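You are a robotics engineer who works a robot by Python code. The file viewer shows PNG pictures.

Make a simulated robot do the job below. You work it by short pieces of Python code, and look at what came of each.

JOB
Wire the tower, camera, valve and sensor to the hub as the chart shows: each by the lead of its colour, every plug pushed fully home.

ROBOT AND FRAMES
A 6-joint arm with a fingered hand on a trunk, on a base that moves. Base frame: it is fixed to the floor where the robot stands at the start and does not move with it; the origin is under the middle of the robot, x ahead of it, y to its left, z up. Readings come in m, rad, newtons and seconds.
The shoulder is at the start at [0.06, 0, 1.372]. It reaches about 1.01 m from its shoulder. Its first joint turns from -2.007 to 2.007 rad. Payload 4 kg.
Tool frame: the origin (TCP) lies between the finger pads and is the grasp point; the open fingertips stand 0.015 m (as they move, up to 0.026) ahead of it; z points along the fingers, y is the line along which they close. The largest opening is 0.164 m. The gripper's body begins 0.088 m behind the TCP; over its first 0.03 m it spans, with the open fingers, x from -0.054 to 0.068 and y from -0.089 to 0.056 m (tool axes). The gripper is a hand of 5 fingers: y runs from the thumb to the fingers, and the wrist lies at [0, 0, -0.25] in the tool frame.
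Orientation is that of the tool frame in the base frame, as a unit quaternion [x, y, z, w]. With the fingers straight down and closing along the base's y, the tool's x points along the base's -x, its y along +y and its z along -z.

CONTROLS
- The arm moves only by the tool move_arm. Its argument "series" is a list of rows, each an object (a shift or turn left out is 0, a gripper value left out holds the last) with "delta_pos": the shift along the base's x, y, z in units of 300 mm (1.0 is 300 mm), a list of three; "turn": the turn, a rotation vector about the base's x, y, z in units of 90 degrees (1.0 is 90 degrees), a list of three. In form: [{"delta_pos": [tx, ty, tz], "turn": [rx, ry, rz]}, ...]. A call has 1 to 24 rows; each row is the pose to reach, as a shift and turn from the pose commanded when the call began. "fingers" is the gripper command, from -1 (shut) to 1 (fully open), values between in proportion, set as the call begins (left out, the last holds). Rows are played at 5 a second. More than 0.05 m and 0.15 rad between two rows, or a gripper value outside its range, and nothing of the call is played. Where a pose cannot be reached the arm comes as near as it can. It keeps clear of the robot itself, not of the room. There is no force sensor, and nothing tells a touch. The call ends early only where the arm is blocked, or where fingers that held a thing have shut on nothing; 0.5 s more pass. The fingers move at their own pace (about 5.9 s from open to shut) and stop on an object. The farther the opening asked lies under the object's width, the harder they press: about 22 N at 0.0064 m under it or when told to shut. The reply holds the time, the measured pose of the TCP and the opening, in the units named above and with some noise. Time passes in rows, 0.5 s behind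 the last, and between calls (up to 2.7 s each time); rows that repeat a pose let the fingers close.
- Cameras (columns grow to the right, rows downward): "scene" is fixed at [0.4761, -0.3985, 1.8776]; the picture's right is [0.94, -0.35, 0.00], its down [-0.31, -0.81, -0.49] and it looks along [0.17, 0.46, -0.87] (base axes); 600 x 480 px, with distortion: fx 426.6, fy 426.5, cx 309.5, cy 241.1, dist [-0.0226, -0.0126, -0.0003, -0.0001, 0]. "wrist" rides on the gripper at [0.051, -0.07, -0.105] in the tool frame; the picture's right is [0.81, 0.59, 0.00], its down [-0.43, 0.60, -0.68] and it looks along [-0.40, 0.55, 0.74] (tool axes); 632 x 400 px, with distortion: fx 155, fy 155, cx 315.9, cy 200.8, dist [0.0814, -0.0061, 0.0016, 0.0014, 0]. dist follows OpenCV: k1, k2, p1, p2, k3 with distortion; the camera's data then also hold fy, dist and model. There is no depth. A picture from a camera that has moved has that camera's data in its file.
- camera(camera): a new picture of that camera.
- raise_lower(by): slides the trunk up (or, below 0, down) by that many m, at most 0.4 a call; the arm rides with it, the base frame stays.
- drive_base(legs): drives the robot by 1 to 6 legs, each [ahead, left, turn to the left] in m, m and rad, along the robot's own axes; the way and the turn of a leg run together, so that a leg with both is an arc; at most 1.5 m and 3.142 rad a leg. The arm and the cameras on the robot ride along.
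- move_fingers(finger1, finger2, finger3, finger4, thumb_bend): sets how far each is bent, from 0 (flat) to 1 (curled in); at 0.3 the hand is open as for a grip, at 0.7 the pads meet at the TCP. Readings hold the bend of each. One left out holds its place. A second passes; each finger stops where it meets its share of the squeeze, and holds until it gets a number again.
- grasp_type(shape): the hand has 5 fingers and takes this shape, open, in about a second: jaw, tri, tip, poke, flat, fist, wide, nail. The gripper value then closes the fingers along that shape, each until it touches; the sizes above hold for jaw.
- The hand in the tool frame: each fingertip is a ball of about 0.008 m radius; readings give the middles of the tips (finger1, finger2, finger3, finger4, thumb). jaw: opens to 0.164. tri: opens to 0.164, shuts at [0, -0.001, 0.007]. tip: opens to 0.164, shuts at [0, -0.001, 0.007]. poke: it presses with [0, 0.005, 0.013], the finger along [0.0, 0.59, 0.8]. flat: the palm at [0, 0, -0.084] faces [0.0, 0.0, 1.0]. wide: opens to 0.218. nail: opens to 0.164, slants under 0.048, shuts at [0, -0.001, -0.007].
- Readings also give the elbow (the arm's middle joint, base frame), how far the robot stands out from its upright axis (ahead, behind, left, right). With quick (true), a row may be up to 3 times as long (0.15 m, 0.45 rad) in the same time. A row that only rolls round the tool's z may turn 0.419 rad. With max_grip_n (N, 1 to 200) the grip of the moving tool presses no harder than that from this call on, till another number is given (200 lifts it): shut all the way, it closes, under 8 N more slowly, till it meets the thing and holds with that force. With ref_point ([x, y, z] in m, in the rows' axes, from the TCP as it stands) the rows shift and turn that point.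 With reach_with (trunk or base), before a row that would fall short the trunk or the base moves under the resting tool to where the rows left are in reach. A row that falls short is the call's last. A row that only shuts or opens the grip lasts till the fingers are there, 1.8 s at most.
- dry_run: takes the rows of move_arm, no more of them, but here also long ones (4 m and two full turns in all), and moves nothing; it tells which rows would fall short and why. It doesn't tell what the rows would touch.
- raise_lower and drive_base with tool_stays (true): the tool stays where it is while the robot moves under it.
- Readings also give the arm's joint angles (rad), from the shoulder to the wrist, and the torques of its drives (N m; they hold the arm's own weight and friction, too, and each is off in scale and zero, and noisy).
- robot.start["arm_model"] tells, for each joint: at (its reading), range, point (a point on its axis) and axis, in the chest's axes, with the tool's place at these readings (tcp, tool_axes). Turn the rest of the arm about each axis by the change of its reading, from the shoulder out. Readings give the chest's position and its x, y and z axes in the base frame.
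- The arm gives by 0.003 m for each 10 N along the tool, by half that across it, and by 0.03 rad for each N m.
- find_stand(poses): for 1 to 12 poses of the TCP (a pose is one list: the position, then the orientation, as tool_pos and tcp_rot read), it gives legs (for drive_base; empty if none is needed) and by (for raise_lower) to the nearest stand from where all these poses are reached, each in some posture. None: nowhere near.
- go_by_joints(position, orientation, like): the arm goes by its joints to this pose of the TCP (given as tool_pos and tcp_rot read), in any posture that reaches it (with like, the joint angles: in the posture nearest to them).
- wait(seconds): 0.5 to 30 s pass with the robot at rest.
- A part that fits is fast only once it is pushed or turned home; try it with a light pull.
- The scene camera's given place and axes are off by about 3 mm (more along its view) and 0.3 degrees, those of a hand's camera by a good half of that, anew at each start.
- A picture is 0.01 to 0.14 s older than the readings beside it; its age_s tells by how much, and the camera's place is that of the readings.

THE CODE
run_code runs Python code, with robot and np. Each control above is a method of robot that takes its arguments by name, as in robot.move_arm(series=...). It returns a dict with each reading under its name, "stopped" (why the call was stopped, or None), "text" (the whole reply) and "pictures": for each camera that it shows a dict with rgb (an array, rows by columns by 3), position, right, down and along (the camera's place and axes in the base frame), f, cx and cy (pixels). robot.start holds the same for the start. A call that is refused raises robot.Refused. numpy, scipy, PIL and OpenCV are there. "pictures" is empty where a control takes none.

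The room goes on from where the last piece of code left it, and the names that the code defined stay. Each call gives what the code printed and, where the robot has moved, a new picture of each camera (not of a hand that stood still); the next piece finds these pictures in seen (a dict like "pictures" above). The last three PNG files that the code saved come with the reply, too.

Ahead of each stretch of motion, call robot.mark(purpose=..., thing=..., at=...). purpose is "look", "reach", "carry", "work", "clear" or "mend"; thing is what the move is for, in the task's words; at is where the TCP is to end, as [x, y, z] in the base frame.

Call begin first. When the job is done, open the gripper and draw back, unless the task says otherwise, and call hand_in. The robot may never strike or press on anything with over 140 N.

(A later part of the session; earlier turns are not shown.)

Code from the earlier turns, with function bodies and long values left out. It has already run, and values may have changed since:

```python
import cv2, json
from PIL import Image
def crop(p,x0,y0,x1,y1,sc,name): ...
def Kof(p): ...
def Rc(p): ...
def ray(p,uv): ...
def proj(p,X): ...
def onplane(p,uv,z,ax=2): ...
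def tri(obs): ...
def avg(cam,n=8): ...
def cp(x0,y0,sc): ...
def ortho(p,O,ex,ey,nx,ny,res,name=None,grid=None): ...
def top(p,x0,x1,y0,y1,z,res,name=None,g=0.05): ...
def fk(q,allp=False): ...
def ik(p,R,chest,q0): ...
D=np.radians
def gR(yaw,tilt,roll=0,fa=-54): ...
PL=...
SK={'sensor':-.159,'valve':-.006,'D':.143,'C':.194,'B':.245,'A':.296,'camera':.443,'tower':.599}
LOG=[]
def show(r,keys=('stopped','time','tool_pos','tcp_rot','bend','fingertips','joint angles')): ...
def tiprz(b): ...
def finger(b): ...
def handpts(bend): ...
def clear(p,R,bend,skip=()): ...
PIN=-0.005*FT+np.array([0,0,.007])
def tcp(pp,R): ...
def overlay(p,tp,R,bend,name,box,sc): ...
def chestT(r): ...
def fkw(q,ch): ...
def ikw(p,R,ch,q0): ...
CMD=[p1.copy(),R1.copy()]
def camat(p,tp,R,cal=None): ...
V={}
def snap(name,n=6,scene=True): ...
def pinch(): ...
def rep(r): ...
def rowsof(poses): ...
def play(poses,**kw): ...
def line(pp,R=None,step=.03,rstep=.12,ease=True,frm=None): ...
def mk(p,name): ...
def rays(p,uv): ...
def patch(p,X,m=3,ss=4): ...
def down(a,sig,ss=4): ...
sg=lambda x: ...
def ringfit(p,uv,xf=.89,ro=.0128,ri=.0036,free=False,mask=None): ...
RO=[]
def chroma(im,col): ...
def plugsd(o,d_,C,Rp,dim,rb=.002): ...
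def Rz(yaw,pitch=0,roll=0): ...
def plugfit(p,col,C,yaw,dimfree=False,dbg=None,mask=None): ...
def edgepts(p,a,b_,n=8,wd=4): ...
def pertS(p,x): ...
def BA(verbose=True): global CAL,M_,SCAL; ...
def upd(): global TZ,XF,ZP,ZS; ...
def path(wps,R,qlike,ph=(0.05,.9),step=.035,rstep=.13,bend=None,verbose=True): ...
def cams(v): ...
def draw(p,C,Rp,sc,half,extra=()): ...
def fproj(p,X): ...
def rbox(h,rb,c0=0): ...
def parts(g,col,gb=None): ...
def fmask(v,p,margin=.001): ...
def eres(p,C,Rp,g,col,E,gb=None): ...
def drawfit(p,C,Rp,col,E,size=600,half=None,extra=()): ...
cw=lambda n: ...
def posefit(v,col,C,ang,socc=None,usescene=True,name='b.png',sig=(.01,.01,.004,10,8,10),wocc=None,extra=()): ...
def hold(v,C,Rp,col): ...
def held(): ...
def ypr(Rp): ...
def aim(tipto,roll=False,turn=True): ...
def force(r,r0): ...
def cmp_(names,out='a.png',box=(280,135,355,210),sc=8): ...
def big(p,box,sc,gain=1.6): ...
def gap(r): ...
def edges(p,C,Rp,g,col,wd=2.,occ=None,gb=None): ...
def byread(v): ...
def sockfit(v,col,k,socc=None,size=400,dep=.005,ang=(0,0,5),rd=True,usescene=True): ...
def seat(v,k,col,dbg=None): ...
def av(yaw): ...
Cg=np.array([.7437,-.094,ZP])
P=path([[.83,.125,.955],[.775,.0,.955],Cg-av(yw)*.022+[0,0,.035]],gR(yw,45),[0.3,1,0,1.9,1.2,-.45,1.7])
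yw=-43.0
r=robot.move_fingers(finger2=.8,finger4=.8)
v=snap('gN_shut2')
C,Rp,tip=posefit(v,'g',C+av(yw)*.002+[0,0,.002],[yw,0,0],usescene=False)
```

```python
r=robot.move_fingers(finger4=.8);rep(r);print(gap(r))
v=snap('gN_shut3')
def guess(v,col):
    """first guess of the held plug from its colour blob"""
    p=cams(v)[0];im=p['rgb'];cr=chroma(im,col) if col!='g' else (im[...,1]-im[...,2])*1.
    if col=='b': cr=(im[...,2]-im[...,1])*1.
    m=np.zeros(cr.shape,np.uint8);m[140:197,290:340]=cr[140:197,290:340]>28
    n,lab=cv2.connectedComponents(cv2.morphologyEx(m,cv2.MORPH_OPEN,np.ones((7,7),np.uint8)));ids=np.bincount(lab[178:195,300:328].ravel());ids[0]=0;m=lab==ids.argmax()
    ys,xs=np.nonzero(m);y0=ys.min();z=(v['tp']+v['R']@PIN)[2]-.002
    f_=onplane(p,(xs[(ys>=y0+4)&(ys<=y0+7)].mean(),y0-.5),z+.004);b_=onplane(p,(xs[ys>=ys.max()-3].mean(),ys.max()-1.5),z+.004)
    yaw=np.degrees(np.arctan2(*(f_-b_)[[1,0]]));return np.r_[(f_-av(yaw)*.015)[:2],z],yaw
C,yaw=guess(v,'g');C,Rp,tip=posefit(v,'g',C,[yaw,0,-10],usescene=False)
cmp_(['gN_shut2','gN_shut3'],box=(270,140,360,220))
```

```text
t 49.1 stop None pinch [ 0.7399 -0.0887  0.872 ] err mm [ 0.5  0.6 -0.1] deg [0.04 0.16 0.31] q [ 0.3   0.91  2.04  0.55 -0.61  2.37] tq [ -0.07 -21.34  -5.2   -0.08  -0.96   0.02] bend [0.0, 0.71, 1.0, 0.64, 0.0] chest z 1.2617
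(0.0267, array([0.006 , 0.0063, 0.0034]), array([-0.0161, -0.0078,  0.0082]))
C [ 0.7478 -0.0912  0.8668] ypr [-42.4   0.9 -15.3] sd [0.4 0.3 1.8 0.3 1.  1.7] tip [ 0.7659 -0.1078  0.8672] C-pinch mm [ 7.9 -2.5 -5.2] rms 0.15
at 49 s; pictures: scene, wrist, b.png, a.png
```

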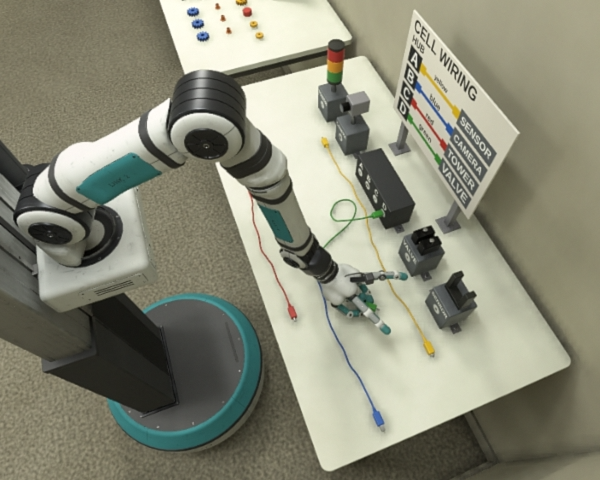

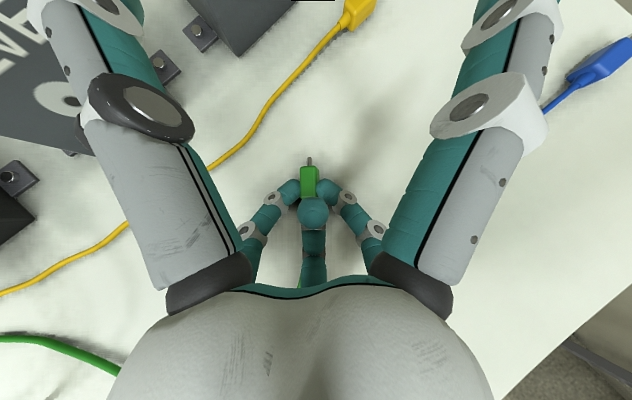

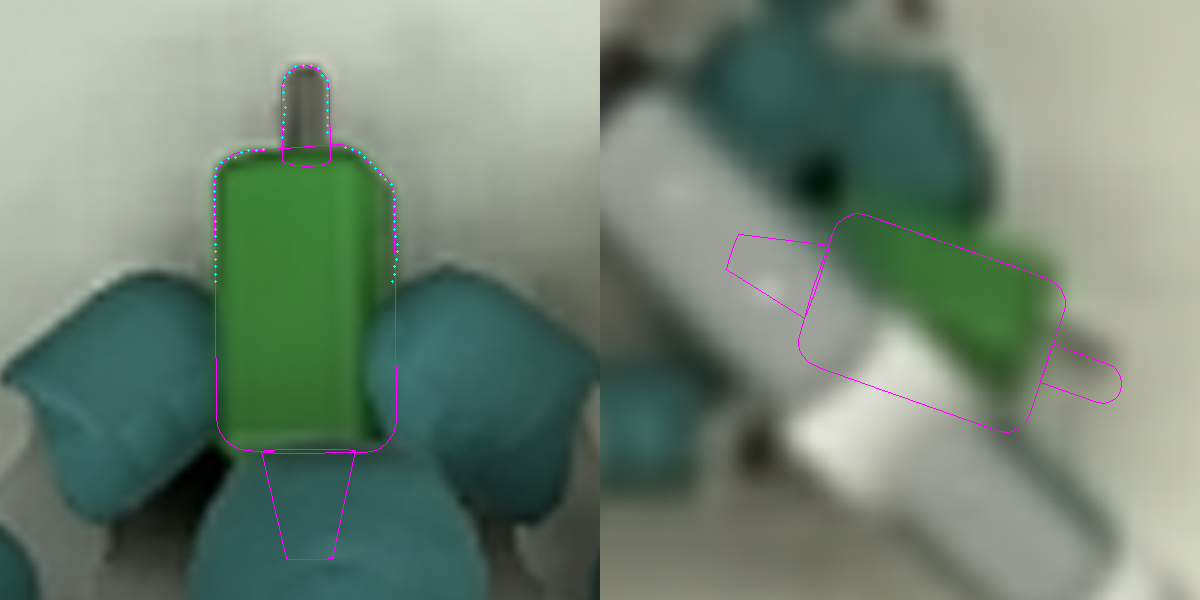

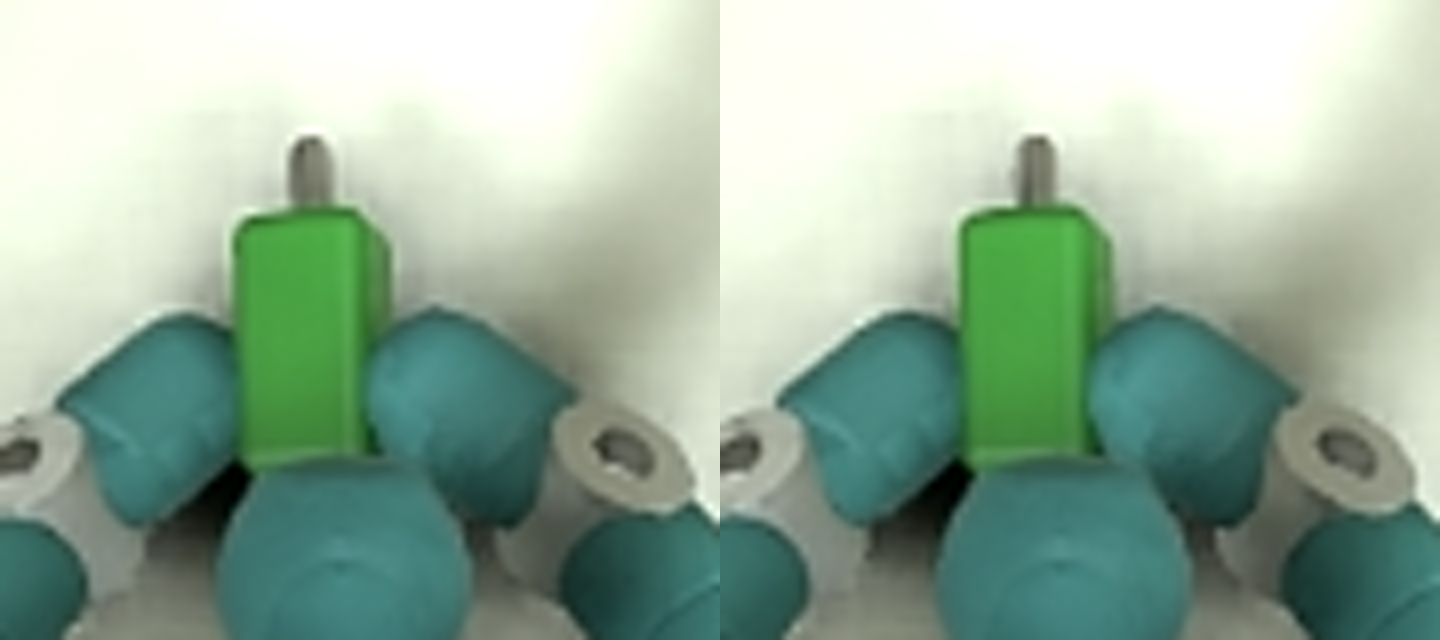

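```python
hold(v,C,Rp,'g')
pp,R=aim([XF-.022,SK['valve'],ZS]);print(pp)
P=path([[.745,-.085,.905],[.785,-.03,.915],pp],R,[0.3,1,0,1.9,-.6,-.5,2.85],verbose=False,step=.028)
robot.mark(purpose='carry',thing='green lead: plug to the valve',at=P[-1][0].tolist())
r=play(P);print(gap(r))
v=snap('valve_pre')
def addring(n,ks,**kw):
    p=cams(V[n])[0]
    for k in ks:
        u,x,e=ringfit(p,proj(p,[XF,SK[k],ZS])[0],xf=XF,ro=.0123,ri=.0034,**kw);print(k,'ring',x[:4],round(e,1));RO.append((n,k,u))
addring('valve_pre',['valve'])
C,Rp,tip=held();print('expected',C,ypr(Rp),tip)
C,Rp,tip=posefit(v,'g',C,ypr(Rp),usescene=False)
crop(v,255,100,375,220,8,'a.png')
```

```text
[ 0.8299 -0.0145  0.9095]
8 rows; end [ 0.36  0.87  1.91 -0.59 -0.44  2.8 ] min clear (0.0256, 'vtop', 'f5_17') (0.0236, 'table', 'f4_17')
t 51.2 stop None pinch [ 0.8299 -0.0145  0.9095] err mm [-1.  -0.1  0.5] deg [0.06 0.04 0.17] q [ 0.36  0.86  1.91 -0.6  -0.44  2.8 ] tq [ -0.15 -22.35  -6.75   0.25  -0.97  -0.01] bend [0.0, 0.71, 1.0, 0.64, 0.0] chest z 1.2617
(0.0267, array([0.006 , 0.0063, 0.0034]), array([-0.0161, -0.0078,  0.0082]))
valve ring [-0.0128  0.9041  0.0121  0.0035] 6.4
expected [ 0.8374 -0.0111  0.9041] [  0.      -0.     -15.6317] [ 0.8619 -0.0111  0.9041]
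C [ 0.8363 -0.0112  0.9081] ypr [  0.4   0.8 -12.3] sd [0.3 0.1 1.1 0.2 1.1 1.2] tip [ 0.8609 -0.0111  0.9084] C-pinch mm [ 6.4  3.3 -1.4] rms 0.12
at 51 s; pictures: scene, wrist, b.png, a.png
```

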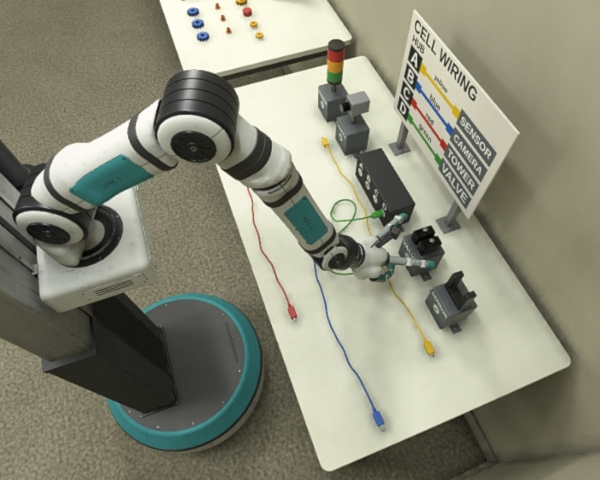

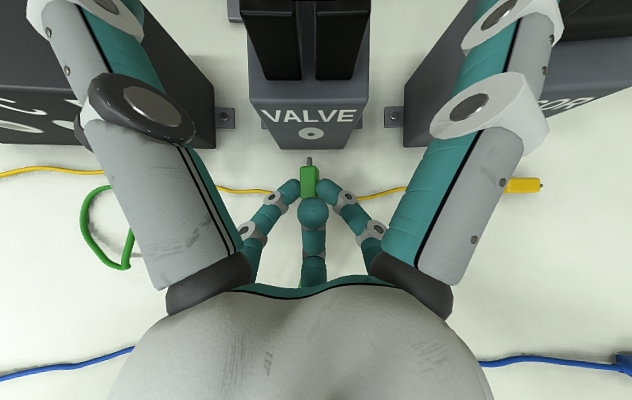

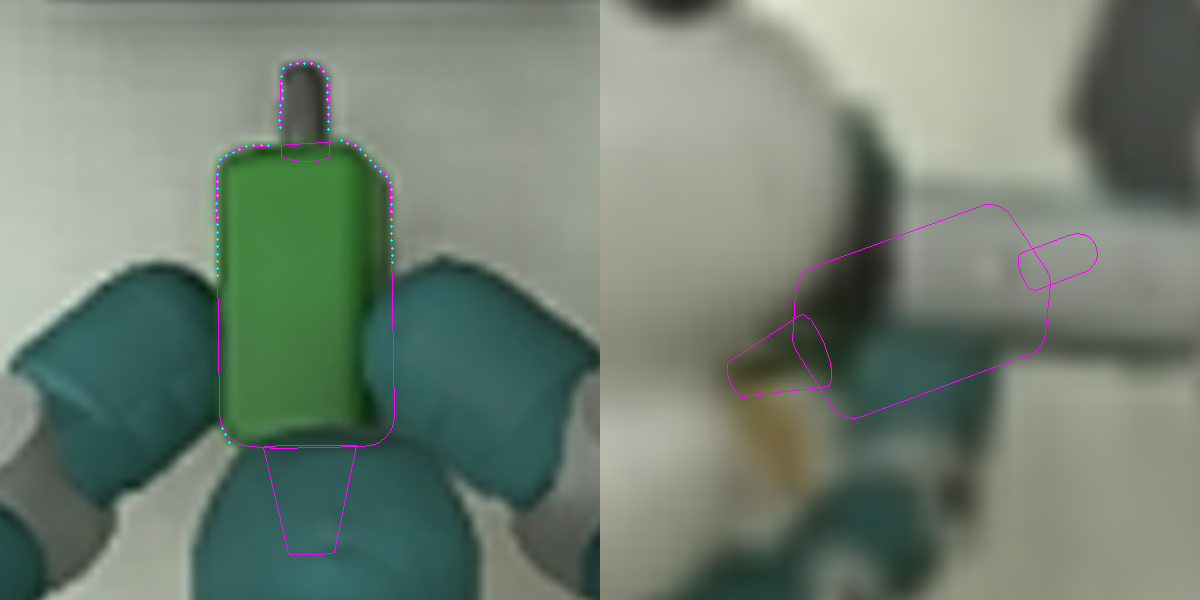

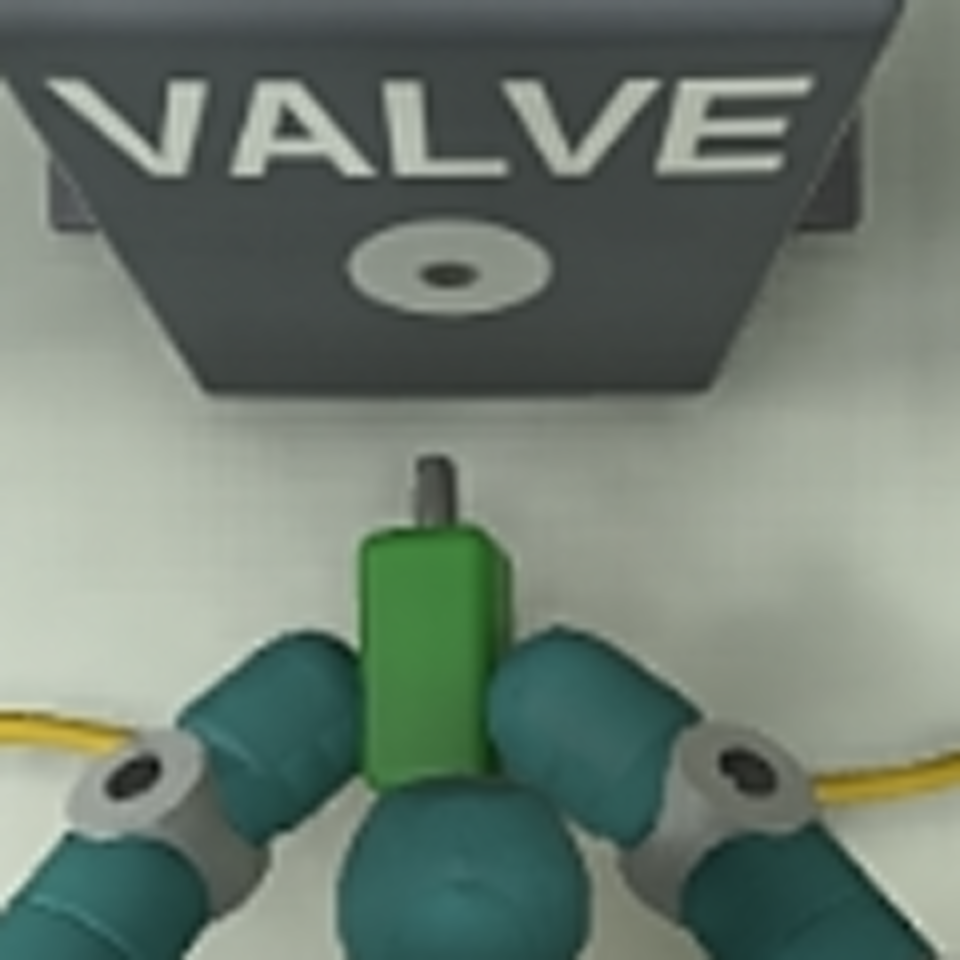

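```python
ims=[]
for n,C0,a0 in(('gN_hover',[.7443,-.0928,.8664],[-43,0,0]),('gN_shut',[.7431,-.094,.8664],[-43.5,0,0]),('gN_shut2',[.7480,-.091,.869],[-42,0,-14]),('gN_shut3',[.7475,-.091,.869],[-42.4,0,-14])):
    q=byread(V[n]);ps=cams(q)[1];t=proj(ps,np.array(C0)+av(-43)*.012)[0]
    print(n);C_,R_,t_=posefit(q,'g',C0,a0,name='t.png',socc=lambda u:u[0]<t[0] or u[1]>t[1]+3);ims.append(np.array(Image.open('t.png'))[:,600:])
Image.fromarray(cv2.resize(np.hstack(ims),None,fx=.65,fy=.65)).save('t.png')
```

```text
gN_hover
C [ 0.7424 -0.0934  0.8665] ypr [-43.2  -1.5   2. ] sd [0.2 0.1 0.7 0.2 1.4 0.8] tip [ 0.7603 -0.1102  0.8659] C-pinch mm [ 16.8 -13.8 -35. ] rms 0.2
gN_shut
C [ 0.7431 -0.0931  0.8677] ypr [-43.4  -2.7   1. ] sd [0.1 0.2 0.8 0.2 1.1 1.5] tip [ 0.7609 -0.11    0.8665] C-pinch mm [ 2.4 -4.4 -3.5] rms 0.19
gN_shut2
C [ 0.747  -0.0894  0.8717] ypr [-40.9   1.8 -15. ] sd [0.2 0.1 0.7 0.3 1.  1.1] tip [ 0.7656 -0.1054  0.8725] C-pinch mm [ 6.6 -1.2 -0.1] rms 0.14
gN_shut3
C [ 0.7471 -0.0898  0.8716] ypr [-42.1   0.5 -11.4] sd [0.2 0.1 0.8 0.3 1.  1. ] tip [ 0.7653 -0.1062  0.8718] C-pinch mm [ 6.7 -1.6 -0.3] rms 0.17
at 51 s; pictures: t.png
```

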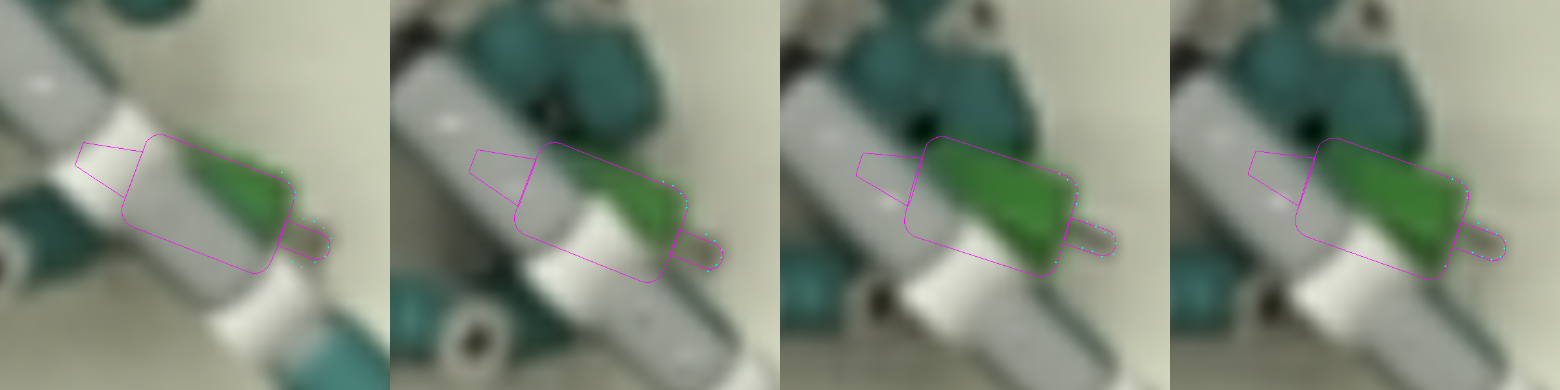

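```python
SK['valve']=-.0127;ZS=.9038
hold(v,C+[0,0,.0002],Rp,'g')
def insert(k,depth=.012,roll=False,z=None):
    pp,R=aim([XF-.003,SK[k],ZS if z is None else z],roll=roll)
    P=line(pp,R,step=.008,rstep=.04)
    for d_ in np.linspace(0,depth+.003,int(round((depth+.003)/.0022))+1)[1:]:
        P.append((tcp(pp+[d_,0,.15*max(0,d_-.008)],R),R))
    print('clear',clear(*P[-1],LOG[-1]['bend'])[:3]);return P
r0=r;P=insert('valve')
robot.mark(purpose='work',thing='green plug into the valve',at=P[-1][0].tolist())
r=play(P);print('F',force(r,r0),gap(r))
v=snap('valve_push');seat(v,'valve','g');cmp_(['valve_pre','valve_push'],box=(270,125,360,220),sc=8)
```

```text
clear [(0.0099, 'valve', 'f2_17'), (0.013, 'vtop', 'f5_10'), (0.0312, 'stop', 'f1_17')]
t 53.8 stop None pinch [ 0.865  -0.0159  0.9061] err mm [-4.7 -0.1 -1.7] deg [-0.13  0.13  0.1 ] q [ 0.34  0.91  1.79 -0.65 -0.36  2.88] tq [ -1.71 -25.32 -11.02   0.3   -2.16   0.04] bend [0.0, 0.71, 1.0, 0.64, 0.0] chest z 1.261
F [7.5759 0.0732 0.0053] (0.0273, array([0.0048, 0.0075, 0.0037]), array([-0.019 , -0.0051,  0.008 ]))
gap mm 5.6 ring off [-0.8  0.9]
at 54 s; pictures: scene, wrist, a.png
```

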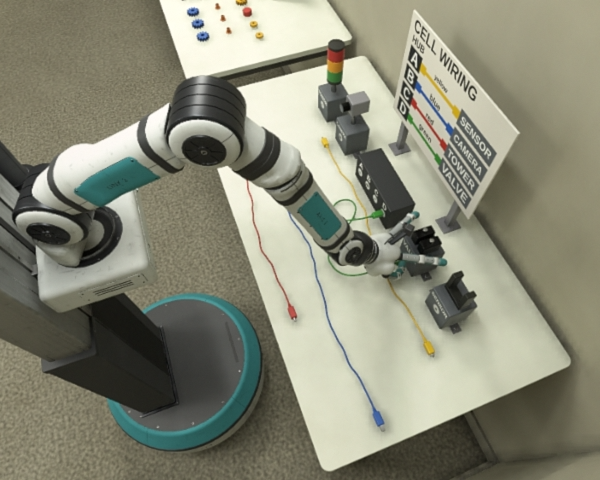

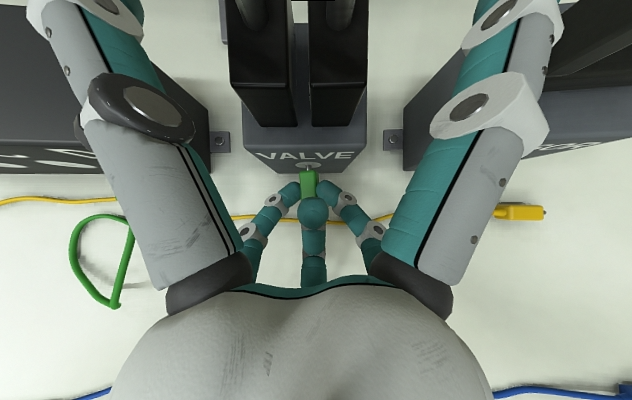

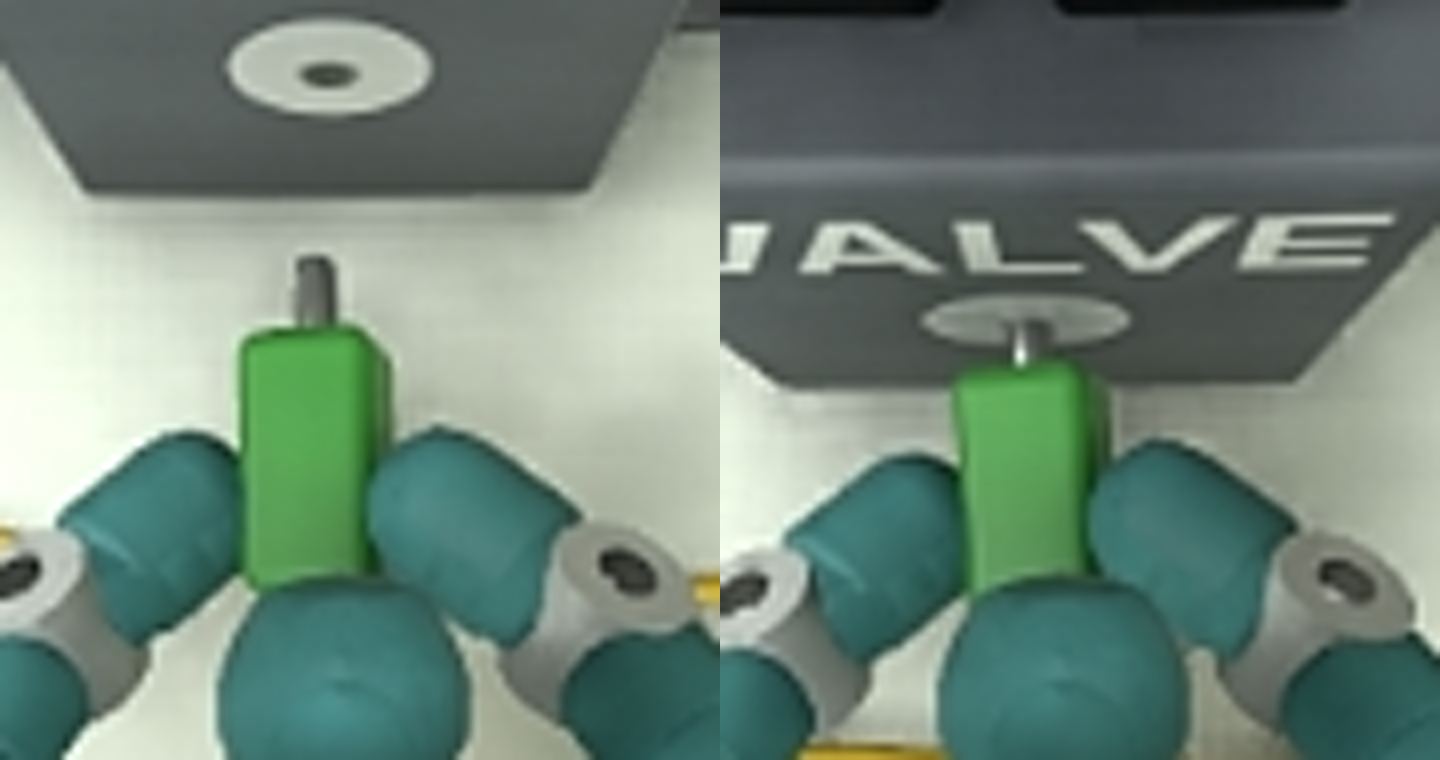

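```python
r=play(line(pinch()+[.003,.0007,.002],step=.0013,ease=False));print('F',force(r,r0),gap(r))
v=snap('valve_push2');seat(v,'valve','g');cmp_(['valve_push','valve_push2'],box=(270,125,360,220),sc=8)
```

```text
t 54.5 stop None pinch [ 0.868  -0.0152  0.9081] err mm [-3.9 -0.5 -1.3] deg [-0.16  0.11  0.19] q [ 0.34  0.91  1.78 -0.65 -0.35  2.89] tq [ -1.65 -25.32 -10.33   0.21  -1.96   0.06] bend [0.0, 0.71, 1.0, 0.64, 0.0] chest z 1.261
F [5.3886 0.5178 1.0162] (0.0269, array([0.006 , 0.0063, 0.0033]), array([-0.0179, -0.0052,  0.008 ]))
gap mm 4.6 ring off [-0.9  0.3]
at 55 s; pictures: scene, wrist, a.png
```

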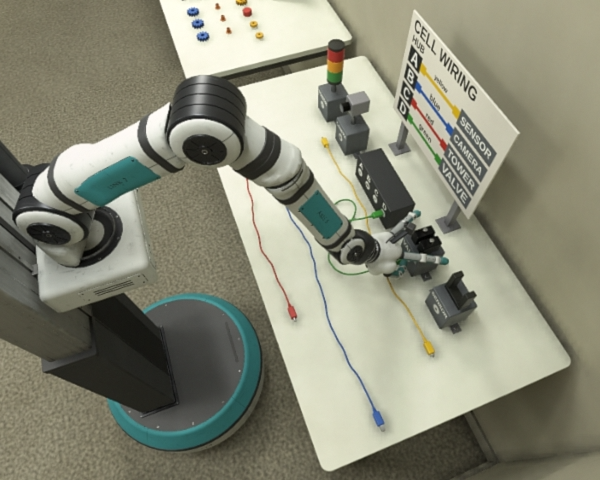

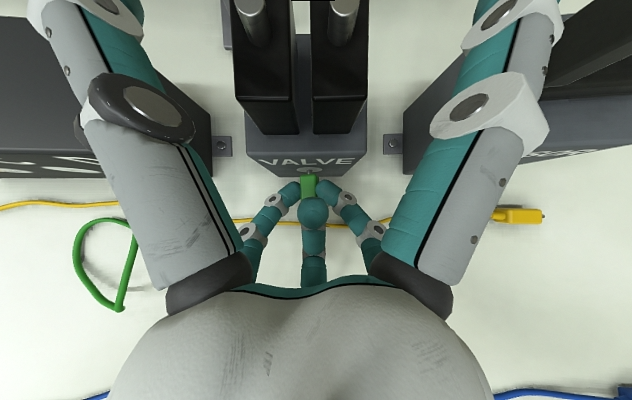

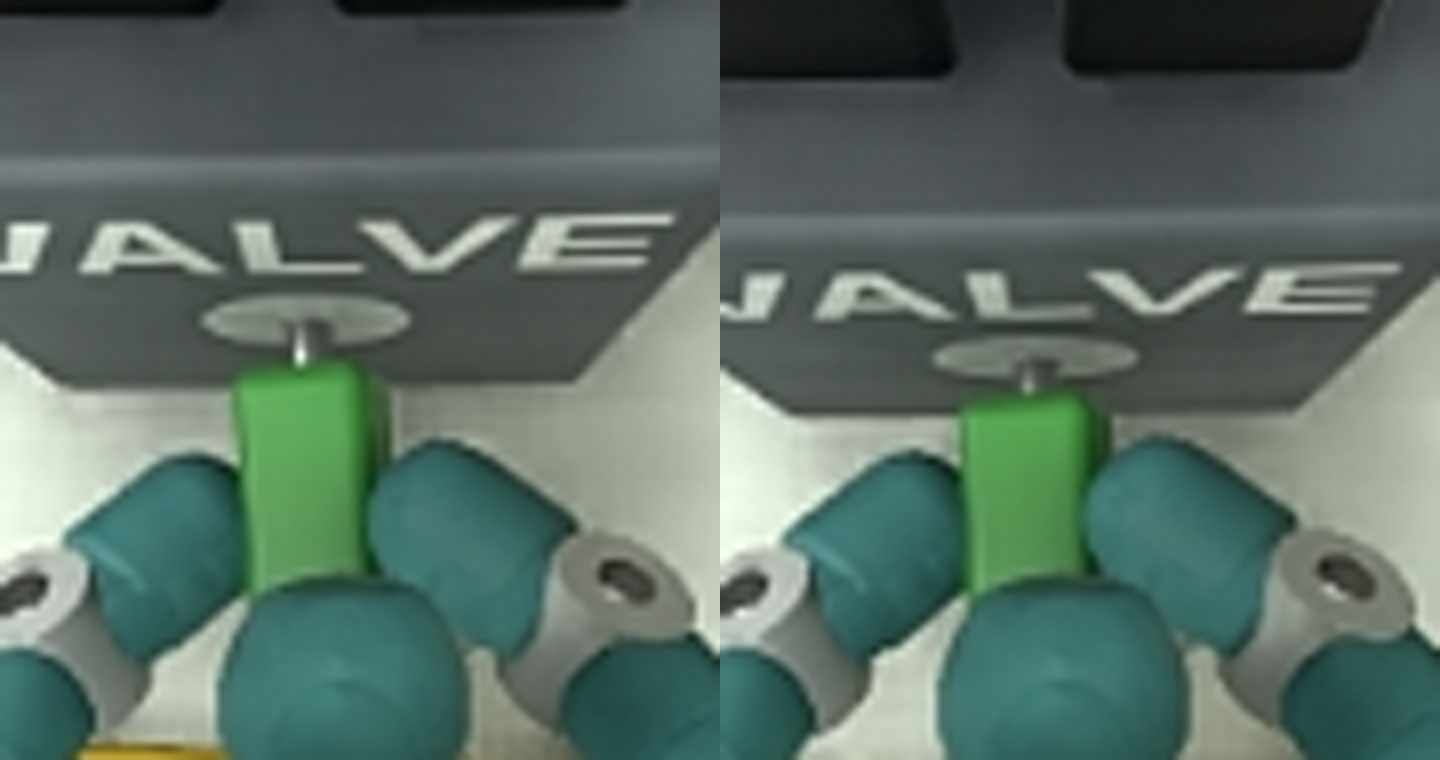

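```python
def toboot(k,col,name,x=.840,z=.9045,shut=.73):
    global r,r0,v
    robot.mark(purpose='work',thing='press the %s home'%name,at=tcp([x+.015,SK[k],z],gR(0,45)).tolist())
    r=robot.move_fingers(finger2=.622,finger4=.622);rep(r)
    r=play(line([x,SK[k],z],gR(0,45),step=.014));r0=r
    v=snap(k+'_back');seat(v,k,col)
toboot('valve','g','green plug in the valve')
im=sockfit(v,'g','valve',usescene=False,rd=False);cmp_(['valve_back'],box=(270,125,360,220),sc=8)
```

```text
t 55.5 stop None pinch [ 0.868  -0.0152  0.9081] err mm [-1.1  0.5 -0.8] deg [-0.11 -0.15  0.05] q [ 0.34  0.92  1.78 -0.65 -0.36  2.89] tq [ -0.04 -23.4   -7.24   0.2   -0.89  -0.02] bend [0.0, 0.63, 1.0, 0.62, 0.0] chest z 1.262
t 56.6 stop None pinch [ 0.84   -0.0127  0.9045] err mm [-0.5 -1.  -0.7] deg [ 0.01 -0.03  0.04] q [ 0.36  0.89  1.87 -0.61 -0.45  2.81] tq [  0.04 -22.36  -6.57   0.2   -0.95   0.01] bend [0.0, 0.62, 1.0, 0.62, 0.0] chest z 1.262
gap mm 4.4 ring off [-0.2  0.5]
depth mm 4.9 ypr [ 3.7 -0.9 13. ] cam off [-0.1  3. ] 0
at 57 s; pictures: scene, wrist, a.png
```

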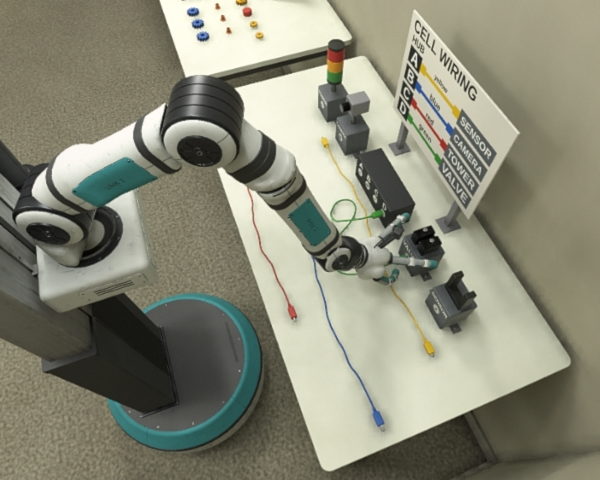

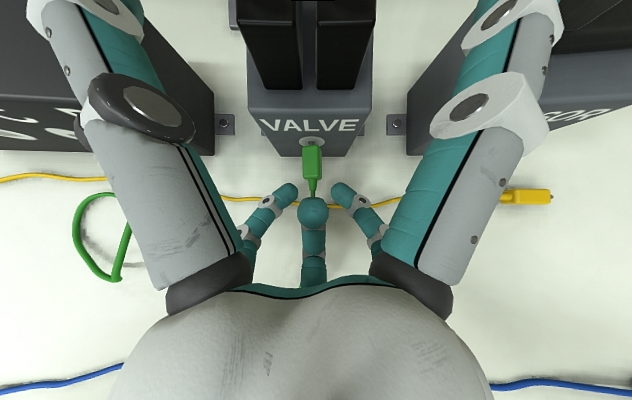

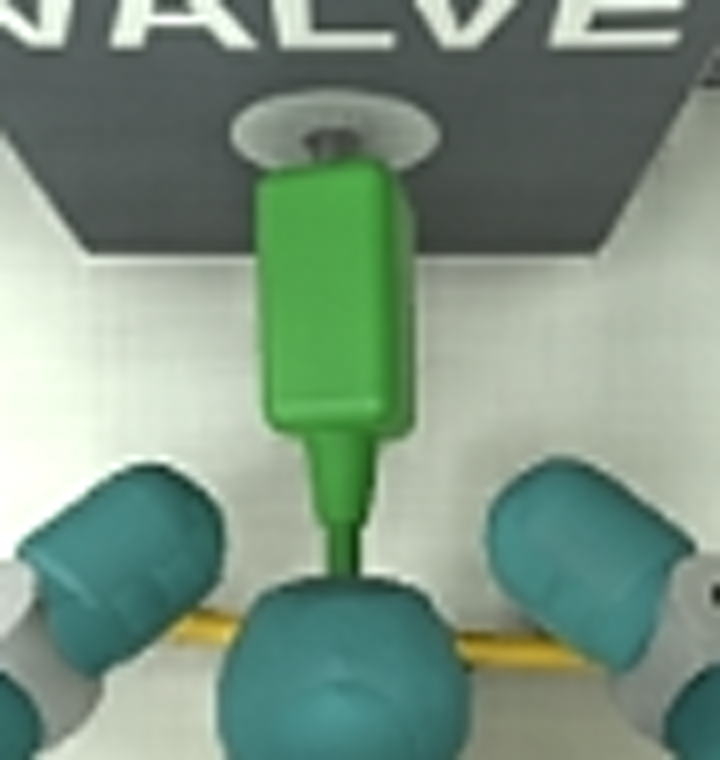

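```python
def press(k,col,dy=0,dx=.015,shut=.71,slope=.2):
    global r,v
    r=robot.move_fingers(finger2=shut,finger4=shut);rep(r);print(gap(r))
    v=snap(k+'_boot',scene=False);p0=pinch();R=CMD[1]
    r=play([(tcp(p0+[d_,dy*min(1,d_/.002),slope*max(0,d_-.001)],R),R) for d_ in np.linspace(0,dx,int(round(dx/.002))+1)[1:]]);print('F',force(r,r0),gap(r))
    v=snap(k+'_press');g=seat(v,k,col);cmp_([k+'_boot',k+'_press'],box=(270,125,360,220),sc=8);return g
press('valve','g',dy=.0016)
```

```text
t 57.9 stop None pinch [ 0.84   -0.0127  0.9045] err mm [-0.5  0.6  0.2] deg [ 0.01 -0.03  0.04] q [ 0.36  0.89  1.88 -0.61 -0.45  2.81] tq [  0.15 -23.86  -7.54   0.21  -1.26  -0.02] bend [0.0, 0.68, 1.0, 0.69, 0.0] chest z 1.262
(0.0194, array([0.0068, 0.0085, 0.0068]), array([-0.0085, -0.0034,  0.0078]))
t 59.8 stop None pinch [ 0.855  -0.0111  0.9073] err mm [-9.9 -0.3 -2.6] deg [-0.    0.87 -0.18] q [ 0.35  0.9   1.85 -0.63 -0.42  2.84] tq [ -3.53 -30.75 -16.71   0.68  -4.65  -0.01] bend [0.0, 0.68, 1.0, 0.7, 0.0] chest z 1.2628
F [17.6522  0.707   3.9588] (0.0181, array([0.0082, 0.0061, 0.0078]), array([-0.0065, -0.0043,  0.0059]))
gap mm -0.1 ring off [0.4 1.2]
at 60 s; pictures: scene, wrist, a.png
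```

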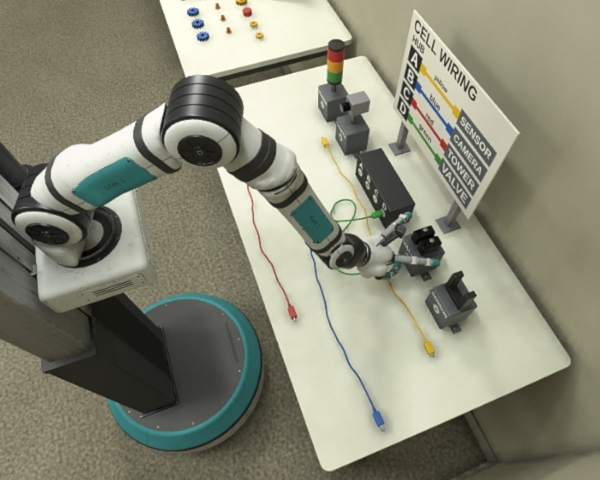

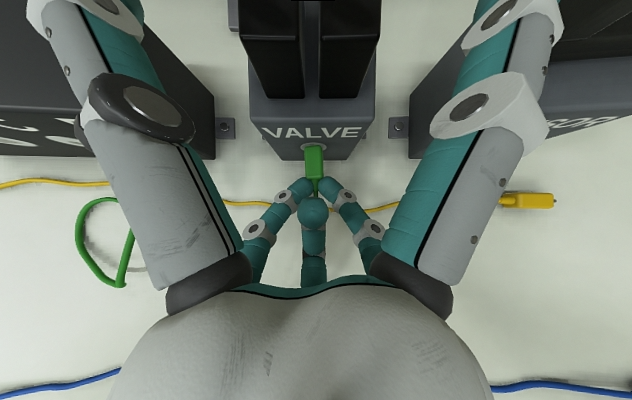

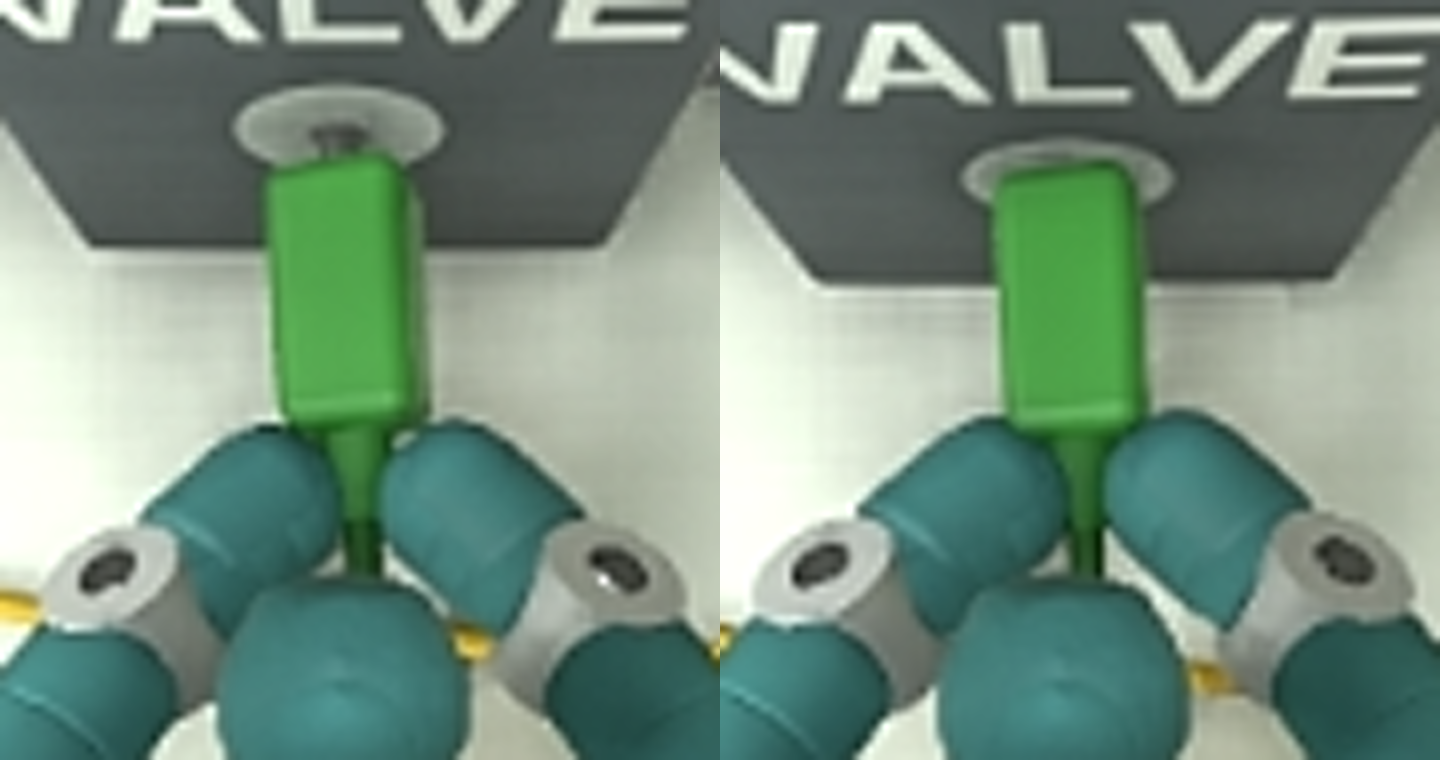

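```python
def pull(k,col,name,x=.8415):
    global r,v
    p=[x,pinch()[1],.904]
    robot.mark(purpose='work',thing='light pull on the '+name,at=tcp(p,CMD[1]).tolist())
    r=play(line(p,step=.004,ease=False));print('F',force(r,r0),gap(r))
    v=snap(k+'_pull');g=seat(v,k,col);cmp_([k+'_press',k+'_pull'],box=(270,125,360,220),sc=8);return g
pull('valve','g','green plug in the valve')
Cy,Ry,_=posefit(V['gN_hover'],'y',np.r_[PL['yN'][:2],ZP],[-90,0,0],usescene=False,sig=(.01,.01,.0005,10,2,2),name=None)
Cy,Ry,_=posefit(v,'y',np.r_[PL['yN'][:2],ZP],[-90,0,0],sig=(.01,.01,.0005,10,2,2),wocc=lambda q:q[0]<512)
B15=[0,.615,1,.615,0]
for k,sgn in(('yN',-1),('yF',1)):
  for t in(45,38,30):
    for dy in(10,15,20,25):
        o=[]
        for ro in(0,6):
            R=gR(sgn*(90+dy),t,-sgn*ro);pp=np.r_[PL[k][:2],.872]-av(sgn*90)*.003;o.append(clear(tcp(pp,R),R,B15)[:2])
        print(k,t,dy,o)
```

```text
t 61.1 stop None pinch [ 0.8415 -0.0111  0.904 ] err mm [ 0.2 -0.3  0.9] deg [-0.12 -0.24  0.1 ] q [ 0.36  0.9   1.87 -0.6  -0.45  2.81] tq [  0.38 -21.57  -5.77   0.03  -0.46   0.03] bend [0.0, 0.69, 1.0, 0.69, 0.0] chest z 1.2616
F [-1.6775 -0.0031 -0.8529] (0.0195, array([0.0068, 0.0072, 0.0074]), array([-0.0091, -0.0041,  0.0082]))
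gap mm 0.8 ring off [-1.4  0.8]
C [ 0.8362 -0.2309  0.8683] ypr [-91.    0.1   0.3] sd [0.6 0.8 0.8 0.3 0.5 0.9] tip [ 0.8358 -0.2555  0.8683] C-pinch mm [ 108.7 -151.9  -33.1] rms 0.22
C [ 0.8343 -0.2314  0.8679] ypr [-93.3  -0.3   7.7] sd [0.1 0.4 0.3 0.2 0.7 0.8] tip [ 0.8329 -0.2559  0.8678] C-pinch mm [  -7.2 -220.3  -36.1] rms 0.4
yN 45 10 [[(-0.0209, 'sensor', 'f4_5'), (0.0036, 'table', 'f2_17')], [(-0.0175, 'sensor', 'f4_5'), (0.0011, 'table', 'f2_17')]]
yN 45 15 [[(-0.0239, 'sensor', 'f4_4'), (0.002, 'stop', 'body-0.12')], [(-0.0197, 'sensor', 'f4_4'), (0.0011, 'table', 'f2_17')]]
yN 45 20 [[(-0.0265, 'sensor', 'f4_3'), (-0.0068, 'stop', 'body-0.18')], [(-0.0229, 'sensor', 'f4_3'), (0.0011, 'table', 'f2_17')]]
yN 45 25 [[(-0.0299, 'sensor', 'body-0.10'), (-0.0157, 'stop', 'body-0.18')], [(-0.0246, 'sensor', 'body-0.10'), (-0.0039, 'stop', 'body-0.18')]]
yN 38 10 [[(-0.0193, 'sensor', 'f4_4'), (0.0038, 'table', 'f2_17')], [(-0.0162, 'sensor', 'f4_5'), (0.0013, 'table', 'f2_17')]]
yN 38 15 [[(-0.0222, 'sensor', 'f4_3'), (0.0038, 'table', 'f2_17')], [(-0.0177, 'sensor', 'f4_4'), (0.0013, 'table', 'f2_17')]]
yN 38 20 [[(-0.0206, 'sensor', 'f4_3'), (-0.0038, 'stop', 'body-0.18')], [(-0.02, 'sensor', 'f4_3'), (0.0013, 'table', 'f2_17')]]
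yN 38 25 [[(-0.0199, 'sensor', 'body-0.10'), (-0.0124, 'stop', 'body-0.18')], [(-0.0175, 'sensor', 'f4_3'), (0.0013, 'table', 'f2_17')]]
yN 30 10 [[(-0.0174, 'sensor', 'f4_4'), (0.0042, 'table', 'f2_17')], [(-0.0128, 'sensor', 'f4_5'), (0.0017, 'table', 'f2_17')]]
yN 30 15 [[(-0.0179, 'sensor', 'f4_3'), (0.0042, 'table', 'f2_17')], [(-0.0139, 'sensor', 'f4_4'), (0.0017, 'table', 'f2_17')]]
yN 30 20 [[(-0.0128, 'sensor', 'f4_3'), (0.004, 'stop', 'body-0.12')], [(-0.0152, 'sensor', 'f4_3'), (0.0017, 'table', 'f2_17')]]
yN 30 25 [[(-0.0111, 'sensor', 'body-0.10'), (-0.0007, 'stop', 'body-0.12')], [(-0.0104, 'sensor', 'f4_3'), (0.0017, 'table', 'f2_17')]]
yF 45 10 [[(-0.0308, 'camera', 'f2_5'), (0.0036, 'table', 'f2_17')], [(-0.0273, 'camera', 'f2_5'), (0.0011, 'table', 'f4_17')]]
yF 45 15 [[(-0.0338, 'camera', 'f2_5'), (0.0036, 'table', 'f2_17')], [(-0.0305, 'camera', 'f2_5'), (0.0011, 'table', 'f4_17')]]
yF 45 20 [[(-0.0371, 'camera', 'f2_4'), (-0.0016, 'camhead', 'body-0.12')], [(-0.0331, 'camera', 'f2_5'), (0.0011, 'table', 'f4_17')]]
yF 45 25 [[(-0.0398, 'camera', 'f2_4'), (-0.0064, 'camhead', 'body-0.12')], [(-0.0359, 'camera', 'f2_4'), (0.0005, 'camhead', 'body-0.12')]]
yF 38 10 [[(-0.0301, 'camera', 'f2_5'), (-0.0055, 'lens', 'body-0.12')], [(-0.0261, 'camera', 'f2_5'), (0.0003, 'lens', 'body-0.12')]]
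yF 38 15 [[(-0.0328, 'camera', 'f2_5'), (-0.0092, 'lens', 'body-0.12')], [(-0.0288, 'camera', 'f2_5'), (-0.0036, 'lens', 'body-0.12')]]
yF 38 20 [[(-0.0353, 'camera', 'f2_4'), (-0.0104, 'lens', 'body-0.12')], [(-0.0312, 'camera', 'f2_5'), (-0.0069, 'lens', 'body-0.12')]]
yF 38 25 [[(-0.0371, 'camera', 'f2_4'), (-0.0104, 'lens', 'body-0.12')], [(-0.0331, 'camera', 'f2_5'), (-0.0086, 'lens', 'body-0.12')]]
yF 30 10 [[(-0.0291, 'camera', 'f2_5'), (-0.0125, 'lens', 'body-0.12')], [(-0.0245, 'camera', 'f2_5'), (-0.0095, 'lens', 'body-0.12')]]
yF 30 15 [[(-0.0314, 'camera', 'f2_5'), (-0.0127, 'tower', 'f1_17')], [(-0.0269, 'camera', 'f2_5'), (-0.0113, 'lens', 'body-0.12')]]
yF 30 20 [[(-0.0332, 'camera', 'f2_5'), (-0.0125, 'lens', 'body-0.12')], [(-0.0288, 'camera', 'f2_5'), (-0.0114, 'lens', 'body-0.12')]]
yF 30 25 [[(-0.0345, 'camera', 'f2_5'), (-0.0125, 'lens', 'body-0.12')], [(-0.0303, 'camera', 'f2_5'), (-0.0114, 'lens', 'body-0.12')]]
at 61 s; pictures: scene, wrist, a.png, b.png
```

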